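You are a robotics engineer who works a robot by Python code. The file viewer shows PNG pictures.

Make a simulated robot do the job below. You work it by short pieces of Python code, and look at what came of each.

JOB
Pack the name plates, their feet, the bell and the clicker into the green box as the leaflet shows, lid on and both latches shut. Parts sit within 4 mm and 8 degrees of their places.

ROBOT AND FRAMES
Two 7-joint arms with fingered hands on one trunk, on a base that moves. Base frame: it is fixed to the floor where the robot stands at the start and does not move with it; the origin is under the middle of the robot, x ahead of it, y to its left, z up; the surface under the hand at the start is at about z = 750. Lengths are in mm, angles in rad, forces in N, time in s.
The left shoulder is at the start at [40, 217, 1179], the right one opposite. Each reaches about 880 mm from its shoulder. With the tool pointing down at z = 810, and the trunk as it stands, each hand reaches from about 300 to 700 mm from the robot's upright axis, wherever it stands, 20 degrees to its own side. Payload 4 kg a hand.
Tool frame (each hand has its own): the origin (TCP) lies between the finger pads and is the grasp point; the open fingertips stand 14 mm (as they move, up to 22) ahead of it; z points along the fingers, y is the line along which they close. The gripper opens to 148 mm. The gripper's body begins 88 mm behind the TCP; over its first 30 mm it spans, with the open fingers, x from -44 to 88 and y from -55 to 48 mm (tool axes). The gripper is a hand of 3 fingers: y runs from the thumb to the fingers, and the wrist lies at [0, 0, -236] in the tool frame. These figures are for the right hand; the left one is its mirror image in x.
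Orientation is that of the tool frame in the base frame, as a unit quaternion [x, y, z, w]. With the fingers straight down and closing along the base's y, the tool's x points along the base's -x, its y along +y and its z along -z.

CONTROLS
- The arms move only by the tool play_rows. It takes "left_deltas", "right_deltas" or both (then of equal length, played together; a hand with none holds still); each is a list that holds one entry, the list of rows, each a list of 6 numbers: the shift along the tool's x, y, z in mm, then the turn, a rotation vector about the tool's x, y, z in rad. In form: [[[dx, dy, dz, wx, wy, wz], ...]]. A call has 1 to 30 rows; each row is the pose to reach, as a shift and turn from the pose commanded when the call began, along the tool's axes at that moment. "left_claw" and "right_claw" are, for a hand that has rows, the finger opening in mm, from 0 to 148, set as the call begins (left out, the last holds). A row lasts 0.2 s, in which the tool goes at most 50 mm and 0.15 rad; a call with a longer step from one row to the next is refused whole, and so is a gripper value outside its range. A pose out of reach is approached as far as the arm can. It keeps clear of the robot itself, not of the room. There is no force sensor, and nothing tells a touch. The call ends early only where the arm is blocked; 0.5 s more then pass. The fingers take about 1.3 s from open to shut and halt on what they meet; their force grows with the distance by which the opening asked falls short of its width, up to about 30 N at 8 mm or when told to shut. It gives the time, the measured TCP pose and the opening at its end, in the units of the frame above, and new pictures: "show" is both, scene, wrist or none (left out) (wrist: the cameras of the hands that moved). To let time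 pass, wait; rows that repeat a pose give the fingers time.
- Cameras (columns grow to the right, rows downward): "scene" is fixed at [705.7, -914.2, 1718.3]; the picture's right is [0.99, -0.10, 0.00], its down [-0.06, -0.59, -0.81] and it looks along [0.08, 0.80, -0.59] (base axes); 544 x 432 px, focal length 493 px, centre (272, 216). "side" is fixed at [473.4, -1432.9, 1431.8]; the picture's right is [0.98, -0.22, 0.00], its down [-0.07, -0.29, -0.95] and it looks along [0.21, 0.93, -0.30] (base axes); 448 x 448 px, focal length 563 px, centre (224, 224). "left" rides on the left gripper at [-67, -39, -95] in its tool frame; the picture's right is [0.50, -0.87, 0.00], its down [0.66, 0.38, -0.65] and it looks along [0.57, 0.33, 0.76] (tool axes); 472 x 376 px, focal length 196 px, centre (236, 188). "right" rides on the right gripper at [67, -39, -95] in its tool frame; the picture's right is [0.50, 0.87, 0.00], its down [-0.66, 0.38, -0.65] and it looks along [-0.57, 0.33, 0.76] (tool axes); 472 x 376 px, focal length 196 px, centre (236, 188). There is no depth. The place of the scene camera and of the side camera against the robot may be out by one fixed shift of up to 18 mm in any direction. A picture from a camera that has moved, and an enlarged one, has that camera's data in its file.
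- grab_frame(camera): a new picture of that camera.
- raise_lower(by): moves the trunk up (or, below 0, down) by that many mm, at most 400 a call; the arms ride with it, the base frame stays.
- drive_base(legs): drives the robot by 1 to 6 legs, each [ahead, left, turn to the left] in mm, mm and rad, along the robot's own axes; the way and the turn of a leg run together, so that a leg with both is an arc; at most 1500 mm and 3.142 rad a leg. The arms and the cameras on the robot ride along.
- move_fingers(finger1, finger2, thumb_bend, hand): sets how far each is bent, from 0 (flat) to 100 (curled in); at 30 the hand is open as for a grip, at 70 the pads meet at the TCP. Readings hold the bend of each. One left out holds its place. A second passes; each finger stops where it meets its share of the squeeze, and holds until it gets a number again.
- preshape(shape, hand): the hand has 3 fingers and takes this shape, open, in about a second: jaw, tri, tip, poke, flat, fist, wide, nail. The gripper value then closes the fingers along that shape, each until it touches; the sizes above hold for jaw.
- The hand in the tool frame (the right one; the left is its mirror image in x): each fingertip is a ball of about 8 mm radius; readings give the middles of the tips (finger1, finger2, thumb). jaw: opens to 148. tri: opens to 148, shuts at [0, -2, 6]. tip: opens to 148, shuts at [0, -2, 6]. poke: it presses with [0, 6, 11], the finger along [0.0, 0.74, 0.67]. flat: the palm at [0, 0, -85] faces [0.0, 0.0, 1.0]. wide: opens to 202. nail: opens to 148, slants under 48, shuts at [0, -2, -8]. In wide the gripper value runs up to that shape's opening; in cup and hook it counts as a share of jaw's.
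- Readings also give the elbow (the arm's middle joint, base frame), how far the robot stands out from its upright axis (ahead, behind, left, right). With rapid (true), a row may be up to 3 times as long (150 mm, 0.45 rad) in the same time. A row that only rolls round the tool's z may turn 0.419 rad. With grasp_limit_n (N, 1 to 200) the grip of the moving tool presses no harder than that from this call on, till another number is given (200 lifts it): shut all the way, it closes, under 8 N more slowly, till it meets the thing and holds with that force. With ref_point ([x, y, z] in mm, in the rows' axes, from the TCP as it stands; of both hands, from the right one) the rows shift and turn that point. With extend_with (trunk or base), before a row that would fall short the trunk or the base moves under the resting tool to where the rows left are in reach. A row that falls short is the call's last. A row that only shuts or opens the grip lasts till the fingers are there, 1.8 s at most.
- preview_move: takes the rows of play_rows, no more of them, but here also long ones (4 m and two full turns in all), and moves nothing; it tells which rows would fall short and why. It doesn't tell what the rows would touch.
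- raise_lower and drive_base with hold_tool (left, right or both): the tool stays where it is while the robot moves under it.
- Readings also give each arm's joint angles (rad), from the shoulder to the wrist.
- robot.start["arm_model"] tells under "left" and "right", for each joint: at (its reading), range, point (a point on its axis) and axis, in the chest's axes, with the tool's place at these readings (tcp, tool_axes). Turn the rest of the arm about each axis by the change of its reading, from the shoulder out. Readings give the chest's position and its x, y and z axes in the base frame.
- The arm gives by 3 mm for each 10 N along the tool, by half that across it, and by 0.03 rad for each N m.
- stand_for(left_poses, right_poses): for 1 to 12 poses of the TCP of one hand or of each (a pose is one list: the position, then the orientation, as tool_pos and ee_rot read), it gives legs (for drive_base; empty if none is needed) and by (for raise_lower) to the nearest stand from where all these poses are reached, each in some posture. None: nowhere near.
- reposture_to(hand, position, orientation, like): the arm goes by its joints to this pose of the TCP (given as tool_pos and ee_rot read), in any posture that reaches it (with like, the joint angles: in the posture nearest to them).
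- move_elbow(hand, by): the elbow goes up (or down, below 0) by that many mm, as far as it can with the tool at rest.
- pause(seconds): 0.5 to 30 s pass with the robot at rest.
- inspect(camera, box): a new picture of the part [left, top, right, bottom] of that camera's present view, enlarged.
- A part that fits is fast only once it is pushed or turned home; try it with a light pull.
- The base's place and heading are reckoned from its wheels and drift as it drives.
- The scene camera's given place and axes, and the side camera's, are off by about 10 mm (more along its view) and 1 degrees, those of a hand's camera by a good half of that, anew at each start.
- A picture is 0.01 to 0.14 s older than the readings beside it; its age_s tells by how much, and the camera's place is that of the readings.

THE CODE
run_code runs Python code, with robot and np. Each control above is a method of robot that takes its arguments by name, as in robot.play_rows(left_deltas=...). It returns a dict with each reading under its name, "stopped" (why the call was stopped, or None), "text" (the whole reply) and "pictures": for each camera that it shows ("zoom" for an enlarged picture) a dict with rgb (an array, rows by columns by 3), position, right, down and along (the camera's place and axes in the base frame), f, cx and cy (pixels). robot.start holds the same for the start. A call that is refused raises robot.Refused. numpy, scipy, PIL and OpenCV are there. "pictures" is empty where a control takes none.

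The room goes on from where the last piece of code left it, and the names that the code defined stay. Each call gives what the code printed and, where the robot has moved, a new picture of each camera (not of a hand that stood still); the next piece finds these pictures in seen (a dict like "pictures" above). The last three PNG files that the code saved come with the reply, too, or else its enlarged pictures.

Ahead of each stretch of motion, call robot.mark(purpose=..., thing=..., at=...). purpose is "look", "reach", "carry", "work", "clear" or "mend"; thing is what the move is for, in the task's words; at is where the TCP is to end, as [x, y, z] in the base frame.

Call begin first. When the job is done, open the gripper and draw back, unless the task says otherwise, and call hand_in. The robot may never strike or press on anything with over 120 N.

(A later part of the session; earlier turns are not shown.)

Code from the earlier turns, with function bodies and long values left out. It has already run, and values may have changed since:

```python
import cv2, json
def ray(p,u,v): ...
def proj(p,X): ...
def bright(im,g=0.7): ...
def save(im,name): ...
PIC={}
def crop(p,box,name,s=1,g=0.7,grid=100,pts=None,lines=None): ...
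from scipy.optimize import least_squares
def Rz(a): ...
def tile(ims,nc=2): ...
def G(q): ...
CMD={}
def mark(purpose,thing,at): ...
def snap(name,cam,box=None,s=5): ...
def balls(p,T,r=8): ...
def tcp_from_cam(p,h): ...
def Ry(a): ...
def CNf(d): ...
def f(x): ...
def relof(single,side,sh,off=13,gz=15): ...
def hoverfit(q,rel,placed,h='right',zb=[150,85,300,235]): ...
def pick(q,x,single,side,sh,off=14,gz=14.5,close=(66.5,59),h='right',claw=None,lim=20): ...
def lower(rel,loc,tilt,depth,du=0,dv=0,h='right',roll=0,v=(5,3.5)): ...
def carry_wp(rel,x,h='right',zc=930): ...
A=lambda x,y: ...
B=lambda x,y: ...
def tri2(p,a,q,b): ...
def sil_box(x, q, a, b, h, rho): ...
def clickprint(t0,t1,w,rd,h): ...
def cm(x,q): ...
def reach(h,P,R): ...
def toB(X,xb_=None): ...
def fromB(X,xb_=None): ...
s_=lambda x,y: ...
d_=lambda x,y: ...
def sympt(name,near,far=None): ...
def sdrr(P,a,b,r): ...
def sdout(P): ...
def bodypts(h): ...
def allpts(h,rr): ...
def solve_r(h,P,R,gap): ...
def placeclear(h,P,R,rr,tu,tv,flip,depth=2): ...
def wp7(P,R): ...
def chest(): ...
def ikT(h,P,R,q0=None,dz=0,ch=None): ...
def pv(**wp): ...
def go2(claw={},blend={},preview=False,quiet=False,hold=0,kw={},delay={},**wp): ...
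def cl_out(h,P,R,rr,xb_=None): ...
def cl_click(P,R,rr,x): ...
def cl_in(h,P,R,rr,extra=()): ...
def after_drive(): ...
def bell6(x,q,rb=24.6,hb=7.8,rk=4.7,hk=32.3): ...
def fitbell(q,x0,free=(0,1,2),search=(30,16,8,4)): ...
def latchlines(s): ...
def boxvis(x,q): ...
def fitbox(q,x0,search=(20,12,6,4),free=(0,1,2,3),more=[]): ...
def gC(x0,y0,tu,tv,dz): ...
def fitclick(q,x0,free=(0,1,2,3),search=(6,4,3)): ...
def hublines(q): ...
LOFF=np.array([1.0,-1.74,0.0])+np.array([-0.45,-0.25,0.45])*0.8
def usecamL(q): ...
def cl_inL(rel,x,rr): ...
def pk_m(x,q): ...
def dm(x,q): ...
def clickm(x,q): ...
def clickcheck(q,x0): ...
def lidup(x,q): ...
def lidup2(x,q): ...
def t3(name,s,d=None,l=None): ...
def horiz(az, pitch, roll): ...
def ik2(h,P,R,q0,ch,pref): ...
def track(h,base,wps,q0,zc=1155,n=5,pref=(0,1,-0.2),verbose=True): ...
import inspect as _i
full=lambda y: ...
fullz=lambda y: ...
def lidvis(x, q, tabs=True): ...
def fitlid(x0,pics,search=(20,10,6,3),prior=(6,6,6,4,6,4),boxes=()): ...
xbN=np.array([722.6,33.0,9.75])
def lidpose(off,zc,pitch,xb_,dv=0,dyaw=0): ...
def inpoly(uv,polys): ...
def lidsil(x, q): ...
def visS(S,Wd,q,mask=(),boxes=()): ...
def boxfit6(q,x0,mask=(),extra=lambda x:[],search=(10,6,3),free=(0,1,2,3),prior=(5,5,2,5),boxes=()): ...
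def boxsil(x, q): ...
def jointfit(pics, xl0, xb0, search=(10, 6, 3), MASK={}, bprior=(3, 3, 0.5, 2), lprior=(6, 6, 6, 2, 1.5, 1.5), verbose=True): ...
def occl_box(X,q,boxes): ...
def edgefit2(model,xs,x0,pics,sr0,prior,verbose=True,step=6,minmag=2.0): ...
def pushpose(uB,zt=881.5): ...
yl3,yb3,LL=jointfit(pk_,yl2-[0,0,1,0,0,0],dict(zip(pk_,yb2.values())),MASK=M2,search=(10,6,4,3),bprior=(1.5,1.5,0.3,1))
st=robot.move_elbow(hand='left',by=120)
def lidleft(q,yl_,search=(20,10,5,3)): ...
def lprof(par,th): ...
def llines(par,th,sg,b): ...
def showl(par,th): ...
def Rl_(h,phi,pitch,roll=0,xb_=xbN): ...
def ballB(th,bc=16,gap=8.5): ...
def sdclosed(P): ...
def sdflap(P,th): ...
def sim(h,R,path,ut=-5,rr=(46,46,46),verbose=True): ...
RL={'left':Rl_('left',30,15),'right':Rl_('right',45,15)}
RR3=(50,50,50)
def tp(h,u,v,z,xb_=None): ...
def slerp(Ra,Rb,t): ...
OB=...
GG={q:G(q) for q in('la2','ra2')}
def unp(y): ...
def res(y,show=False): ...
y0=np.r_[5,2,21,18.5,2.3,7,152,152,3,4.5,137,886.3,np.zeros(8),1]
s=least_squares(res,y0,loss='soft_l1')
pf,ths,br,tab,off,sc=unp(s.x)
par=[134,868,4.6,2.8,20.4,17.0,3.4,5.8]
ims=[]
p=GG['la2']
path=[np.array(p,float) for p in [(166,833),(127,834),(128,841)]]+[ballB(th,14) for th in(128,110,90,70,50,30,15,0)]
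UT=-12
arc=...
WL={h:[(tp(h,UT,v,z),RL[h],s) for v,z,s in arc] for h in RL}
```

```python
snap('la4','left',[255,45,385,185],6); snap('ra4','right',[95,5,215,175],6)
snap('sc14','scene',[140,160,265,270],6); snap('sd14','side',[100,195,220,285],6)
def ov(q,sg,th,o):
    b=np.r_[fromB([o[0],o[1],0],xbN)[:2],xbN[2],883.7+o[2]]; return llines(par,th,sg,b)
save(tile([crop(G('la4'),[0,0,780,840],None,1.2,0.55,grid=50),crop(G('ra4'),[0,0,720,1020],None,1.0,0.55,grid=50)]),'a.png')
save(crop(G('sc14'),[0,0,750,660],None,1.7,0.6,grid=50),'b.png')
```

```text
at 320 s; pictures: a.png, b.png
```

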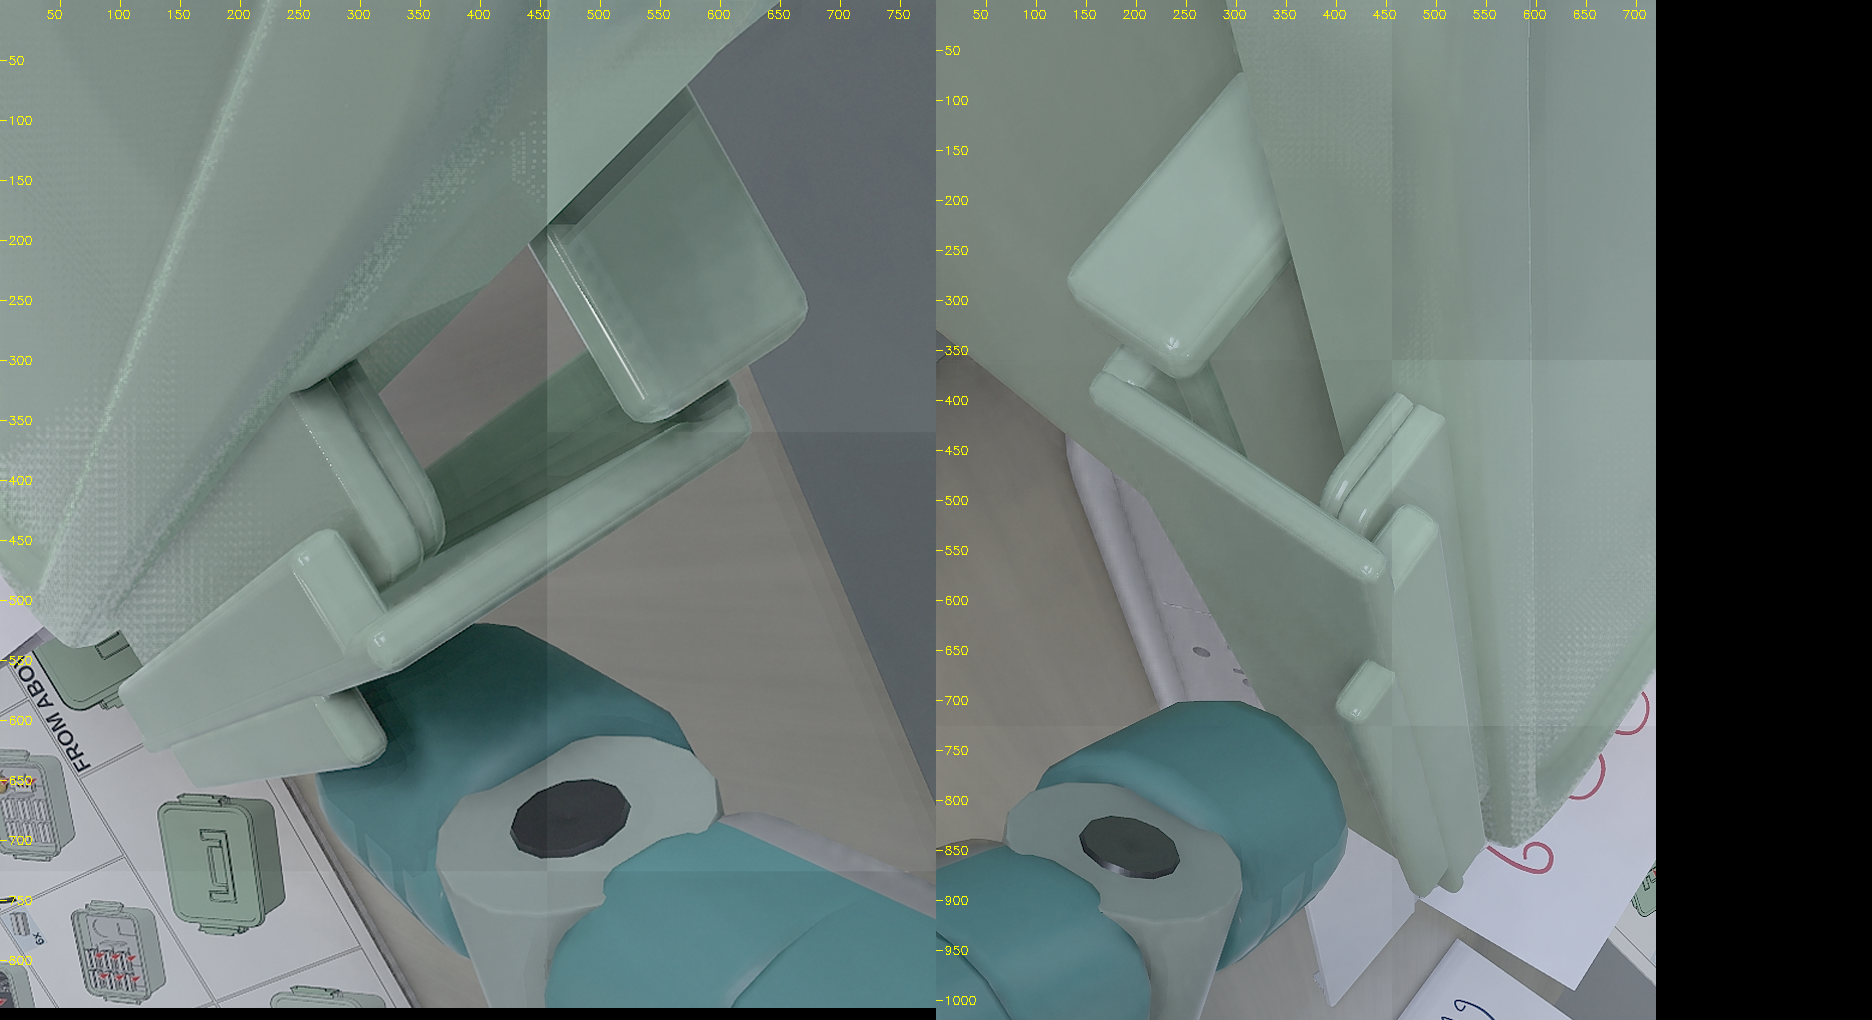

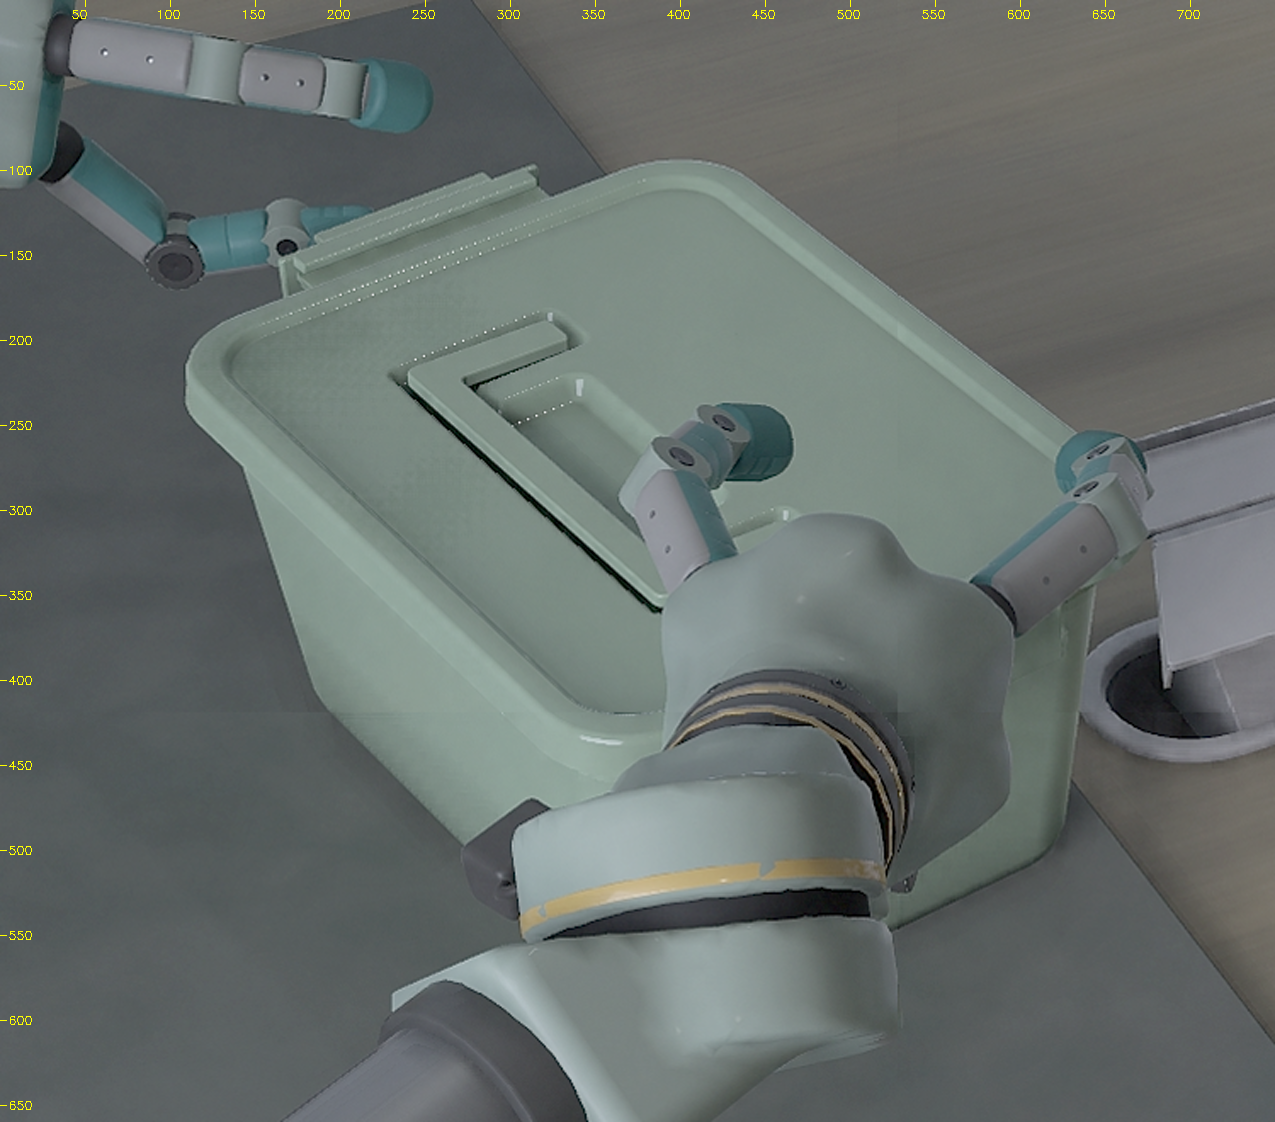

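```python
def fitlatch(q,sg,obs,o0):
    g=G(q)
    def res(y):
        pr=lprof(par,y[0]); pr.update(bob=np.array([137,863.8]),bot=np.array([137,872.2])); r=[]
        for u,k,a,b in obs:
            X=np.array([u,sg*pr[k][0],pr[k][1]])+y[1:4]; r+=list(proj(g,fromB(X,xbN))[0]-[a,b])
        return np.r_[np.array(r)/3,(y[1:4]-o0)/3]
    s=least_squares(res,np.r_[0,o0],loss='soft_l1'); print(q,s.x,np.round(s.fun*3)); return s.x
yL=fitlatch('la4',1,[(-49.5,'bob',679,260),(-49.5,'bot',546,356),(-44,'heel',632,361),(-44,'end_out',320,565),(-44,'end_in',301,531),(-40.7,'lip_tip1',245,458),(-40.7,'lip_tip0',281,437),(-40.7,'lip_base',323,508),(40.7,'lip_tip1',98,573)],off['la2'][:3])
yR=fitlatch('ra4',-1,[(-49.5,'bob',129,280),(-49.5,'bot',241,354),(-44,'heel',151,394),(-44,'end_out',432,583),(-44,'end_in',452,556),(-40.7,'lip_tip0',469,500),(-40.7,'lip_tip1',505,522)],off['ra2'][:3])
save(tile([crop(G('la4'),[0,0,780,840],None,1.2,0.55,grid=50,lines=ov('la4',1,yL[0],yL[1:])),crop(G('ra4'),[0,0,720,1020],None,1.0,0.55,grid=50,lines=ov('ra4',-1,yR[0],yR[1:]))]),'a.png')
for h,q,y in(('left','la4',yL),('right','ra4',yR)):
    Pc,Rc=tcp_from_cam(PIC[q],h); Pc=Pc+(Rc@LOFF if h=='left' else 0)
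    T=Pc+np.array(st[h+'_fingertips'])@Rc.T; print(h,(toB(T,xbN)-y[1:4])[2])
```

```text
la4 [-0.7  0.6  5.6 -4.5] [ -1.  -1.   4. -13. -14.  16.  -0.   1.  -3.  -2.  -3.   5.   4.  -2.   5.   0.   1.   4.  -0.   2.  -2.]
ra4 [-0.4  1.9  2.  -2.4] [-2. -7.  2. -2.  7. 11.  0.  4.  2.  1. -6. -4. -3.  0.  1.  4. -1.]
left [-11.8 150.5 879.7]
right [ -14.  -154.8  879.6]
at 320 s; pictures: a.png
```

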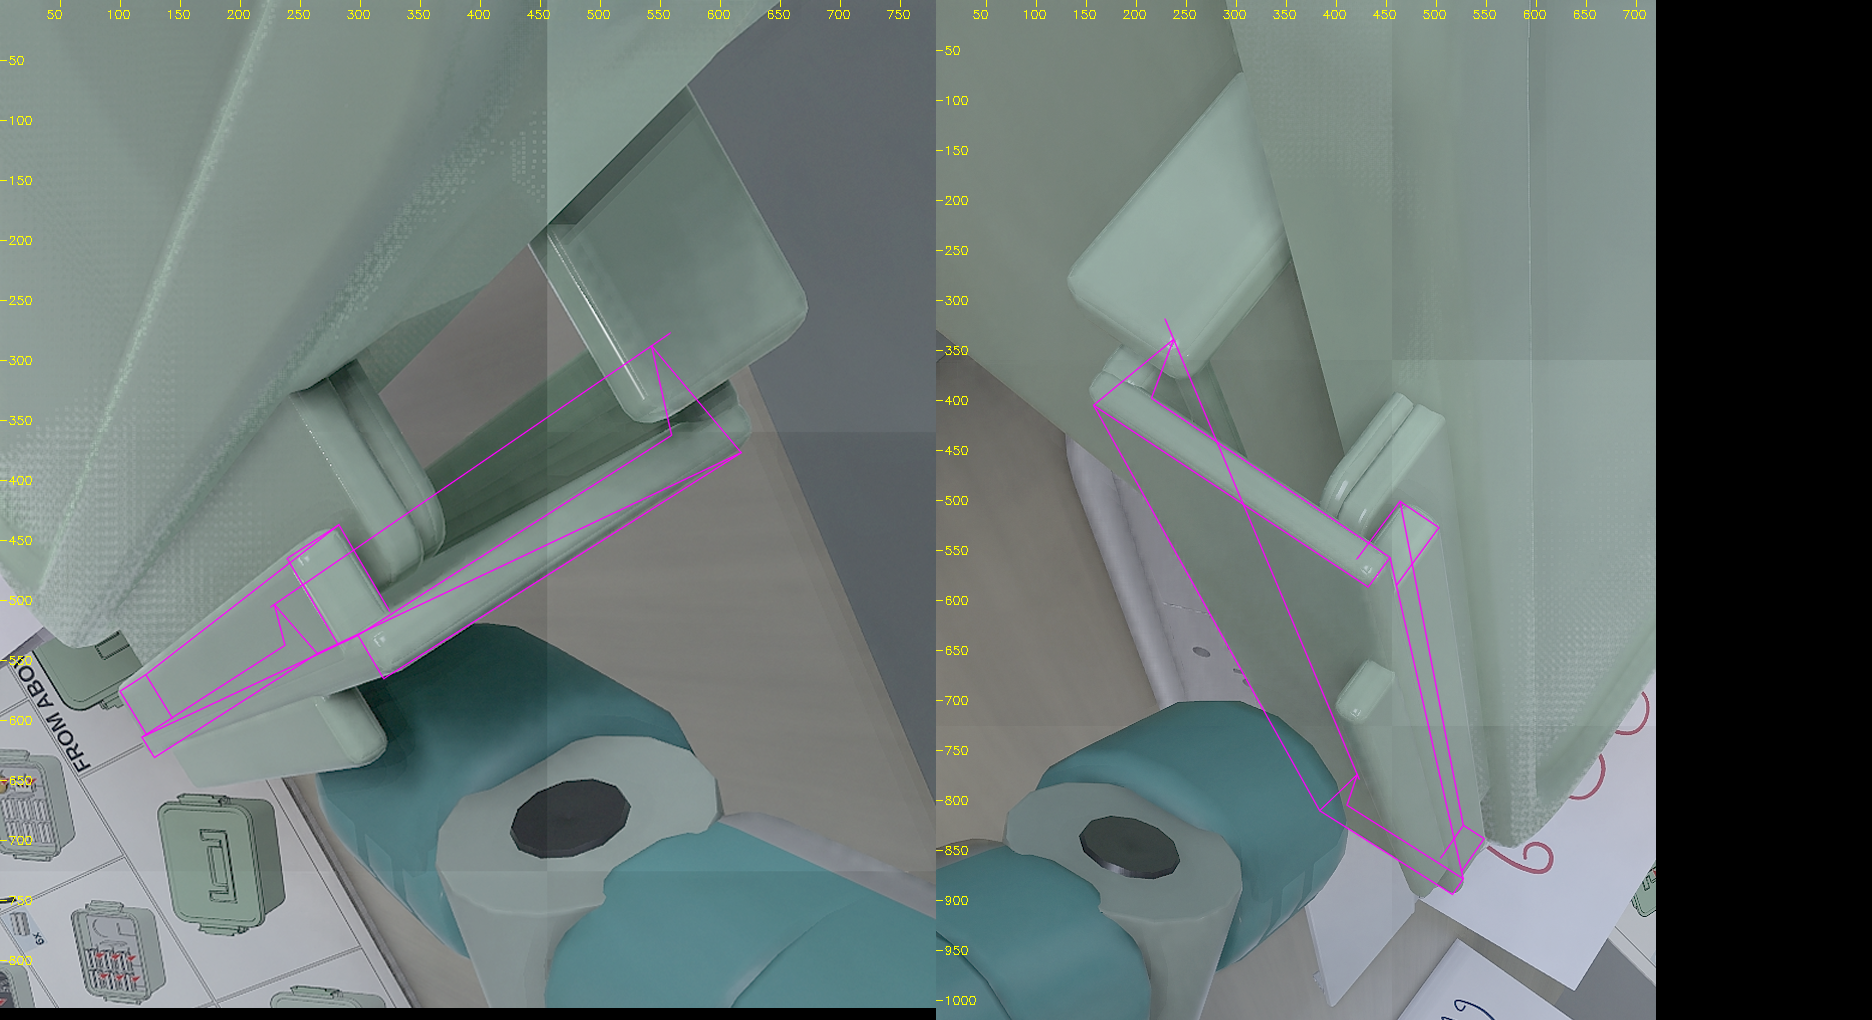

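```python
WC={}
for h,sg in(('left',1),('right',-1)):
    P0,R0=CMD[h]; Bm=Rz(np.radians(xbN[2]))
    WC[h]=[(P0+Bm@[-6,sg*20,0],R0,14),(P0+Bm@[-95,sg*95,55],R0,40)]
mark('clear','latches',WC['right'][-1][0])
go2(left=WC['left'],right=WC['right'],blend={'left':12,'right':12})
snap('sc15','scene',[140,160,270,270],6); snap('sd15','side',[105,195,220,285],6)
snap('la5','left',None,4); snap('ra5','right',None,4)
save(crop(G('sc15'),[0,0,780,660],None,1.5,0.6,grid=0),'a.png'); save(crop(G('sd15'),[0,0,690,540],None,1.7,0.6,grid=0),'b.png')
```

```text
7 rows
left at [583.3 259.  982.1] yaw -20.9 z-axis [ 0.907 -0.334 -0.256] off [ 0.8  3.9 -2.6] [ 0.1 -0.2 -0. ] open 83.9 bend [48.0, 47.0, 47.0] 
   tips [[-42.4, 25.7, 6.3], [43.0, 25.6, 6.0], [-0.4, -50.3, 6.0]] q [1.768, 1.222, -2.208, 2.101, -0.223, -0.627, 2.119] elbow [ 187.3  514.5 1165.6]
right at [ 662.1 -223.1  984. ] yaw 54.3 z-axis [ 0.555  0.79  -0.263] off [-1.2 -1.3 -0.7] [-0.1  0.3  0.1] open 83.2 bend [48.0, 47.0, 47.0] 
   tips [[43.0, 24.0, 5.9], [-43.3, 24.5, 6.3], [0.5, -50.3, 6.2]] q [0.934, 0.796, -0.812, 1.442, -1.381, 0.806, 2.042] elbow [ 265.1 -498.7 1007.9]
t 321.8 stopped None chest z 1152.2
at 322 s; pictures: scene, right, left, side, a.png, b.png
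```

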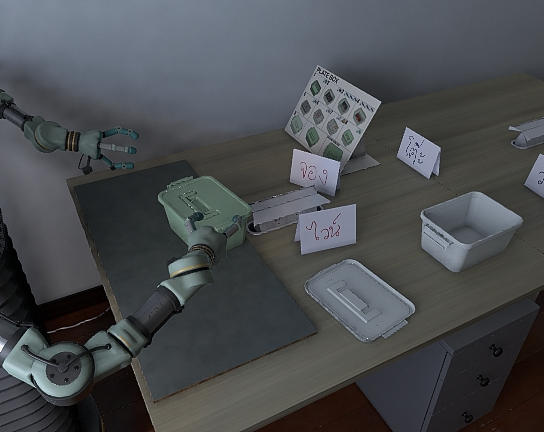

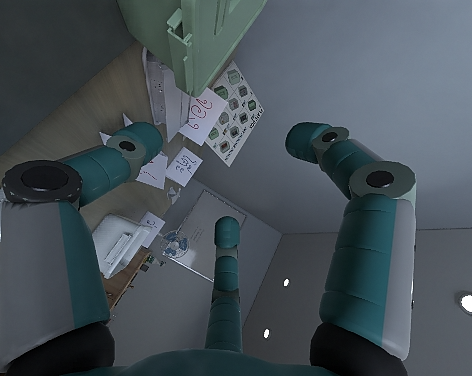

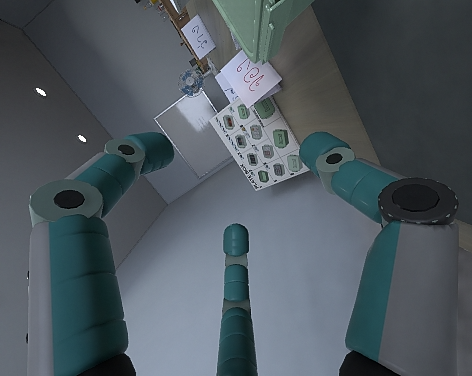

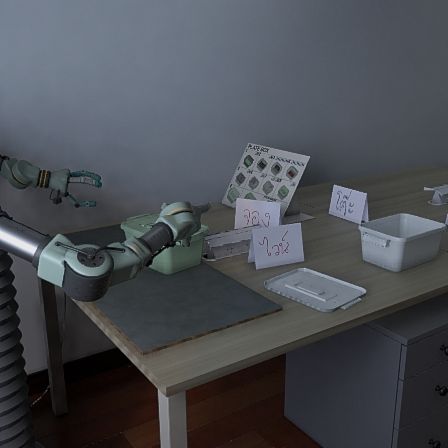

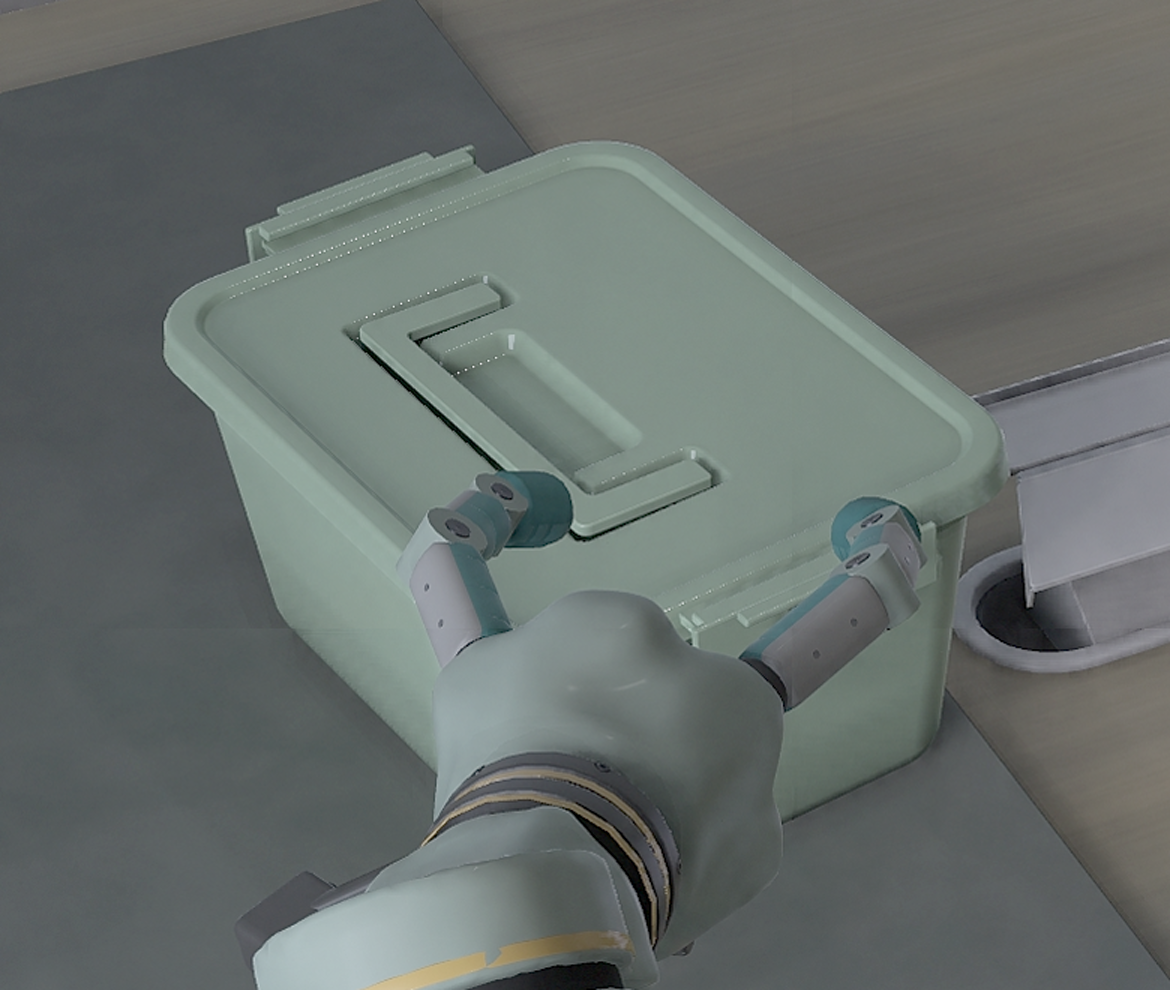

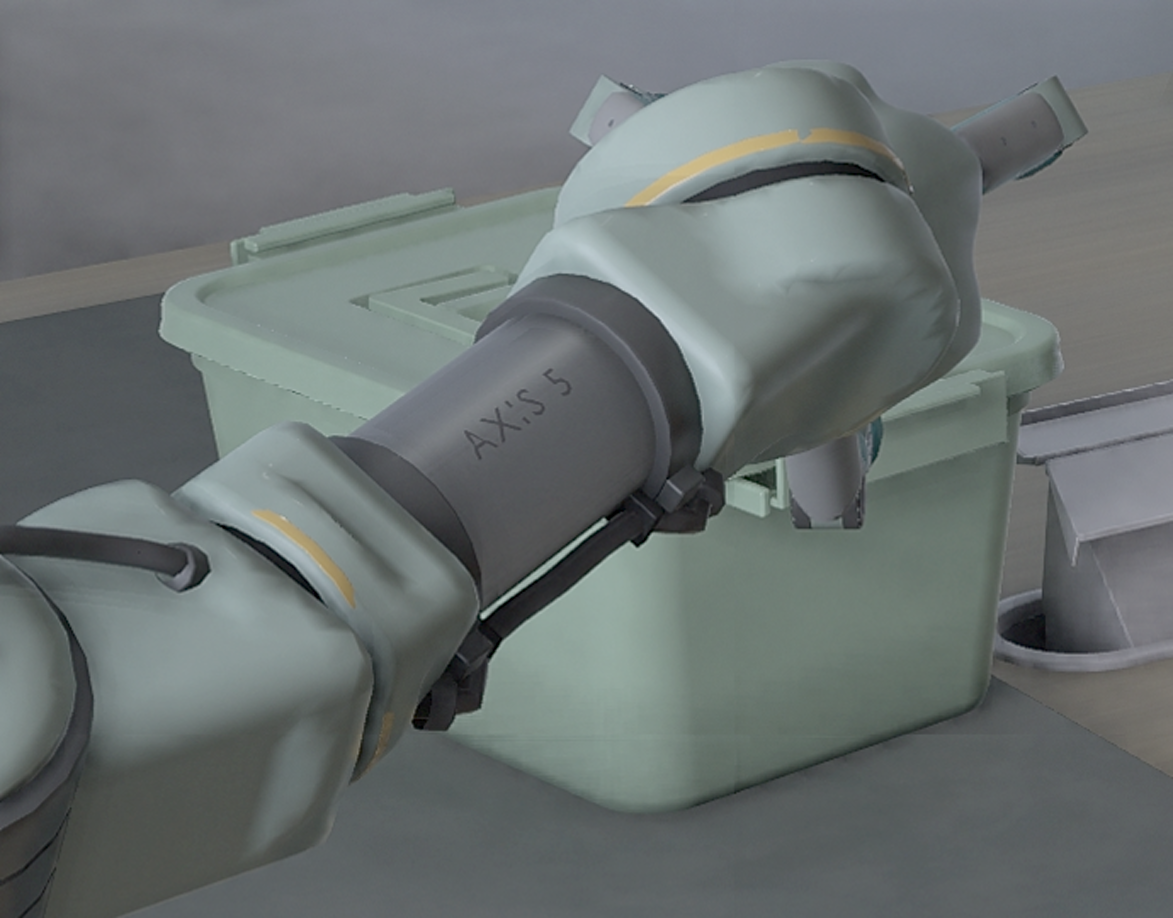

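```python
snap('ra6','right',[150,0,240,110],6)
bS=yb3['sc11']; bD=yb3['sd11']
a=crop(G('sc15'),[140,70,360,200],None,3.5,0.6,grid=0,lines=llines(par,0,1,bS+[0,1.2,0,-1]))
b=crop(G('sc14'),[140,70,360,200],None,3.5,0.6,grid=0)
c=crop(G('sd15'),[400,190,640,330],None,3.2,0.6,grid=0,lines=llines(par,0,-1,bD+[0,-1.2,0,-1]))
d=crop(G('ra6'),[0,0,400,460],None,1.0,0.6,grid=0)
save(tile([a,b,c,d]),'a.png')
s0=robot.start['pictures']['scene']['rgb']; s1=robot.grab_frame(camera='scene')['pictures']['scene']['rgb']
df=np.abs(cv2.GaussianBlur(s0,(3,3),0).astype(int)-cv2.GaussianBlur(s1,(3,3),0).astype(int)).max(2)
save(tile([bright(s0,0.7),bright(s1,0.7),np.repeat(np.clip(df*4,0,255).astype(np.uint8)[...,None],3,2)],3),'b.png')
```

```text
at 322 s; pictures: a.png, b.png
```

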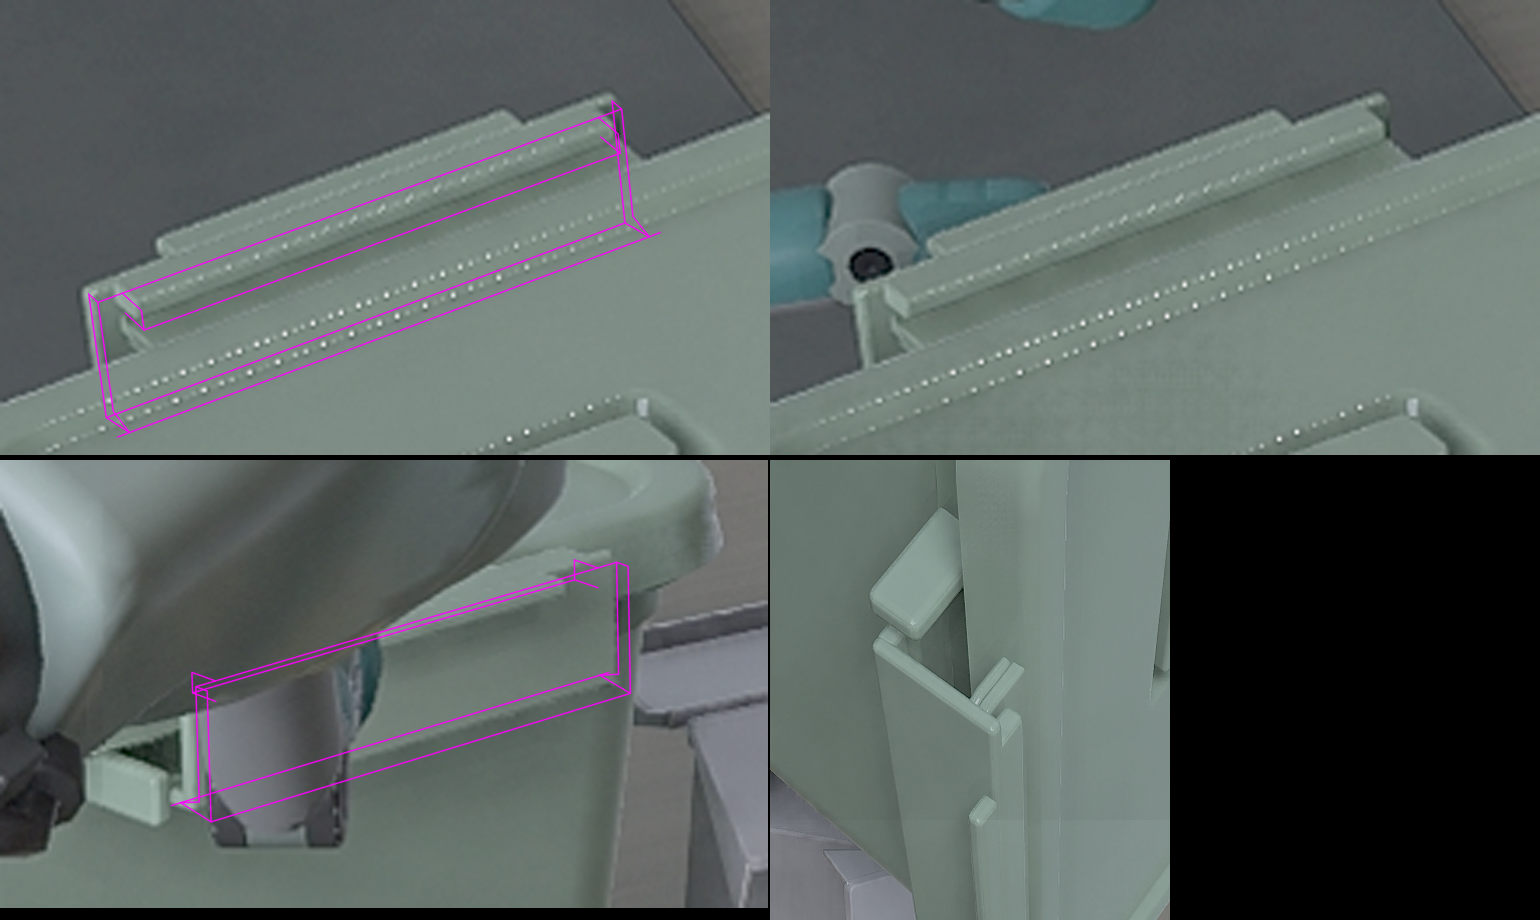

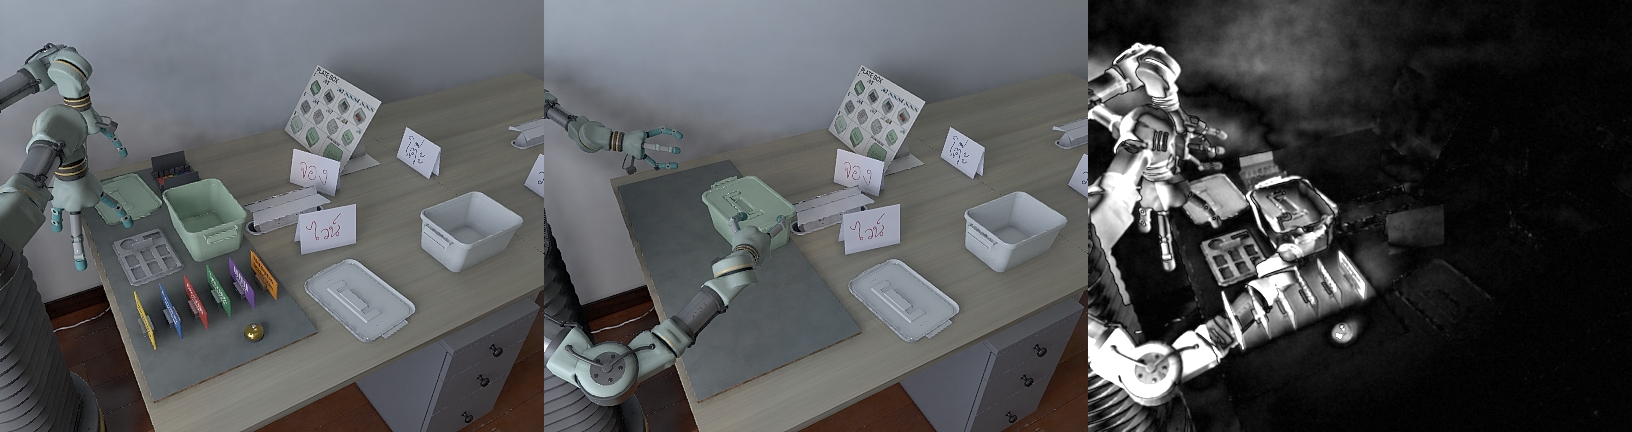

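Request:
hand_in()

```text
Handed in.
```

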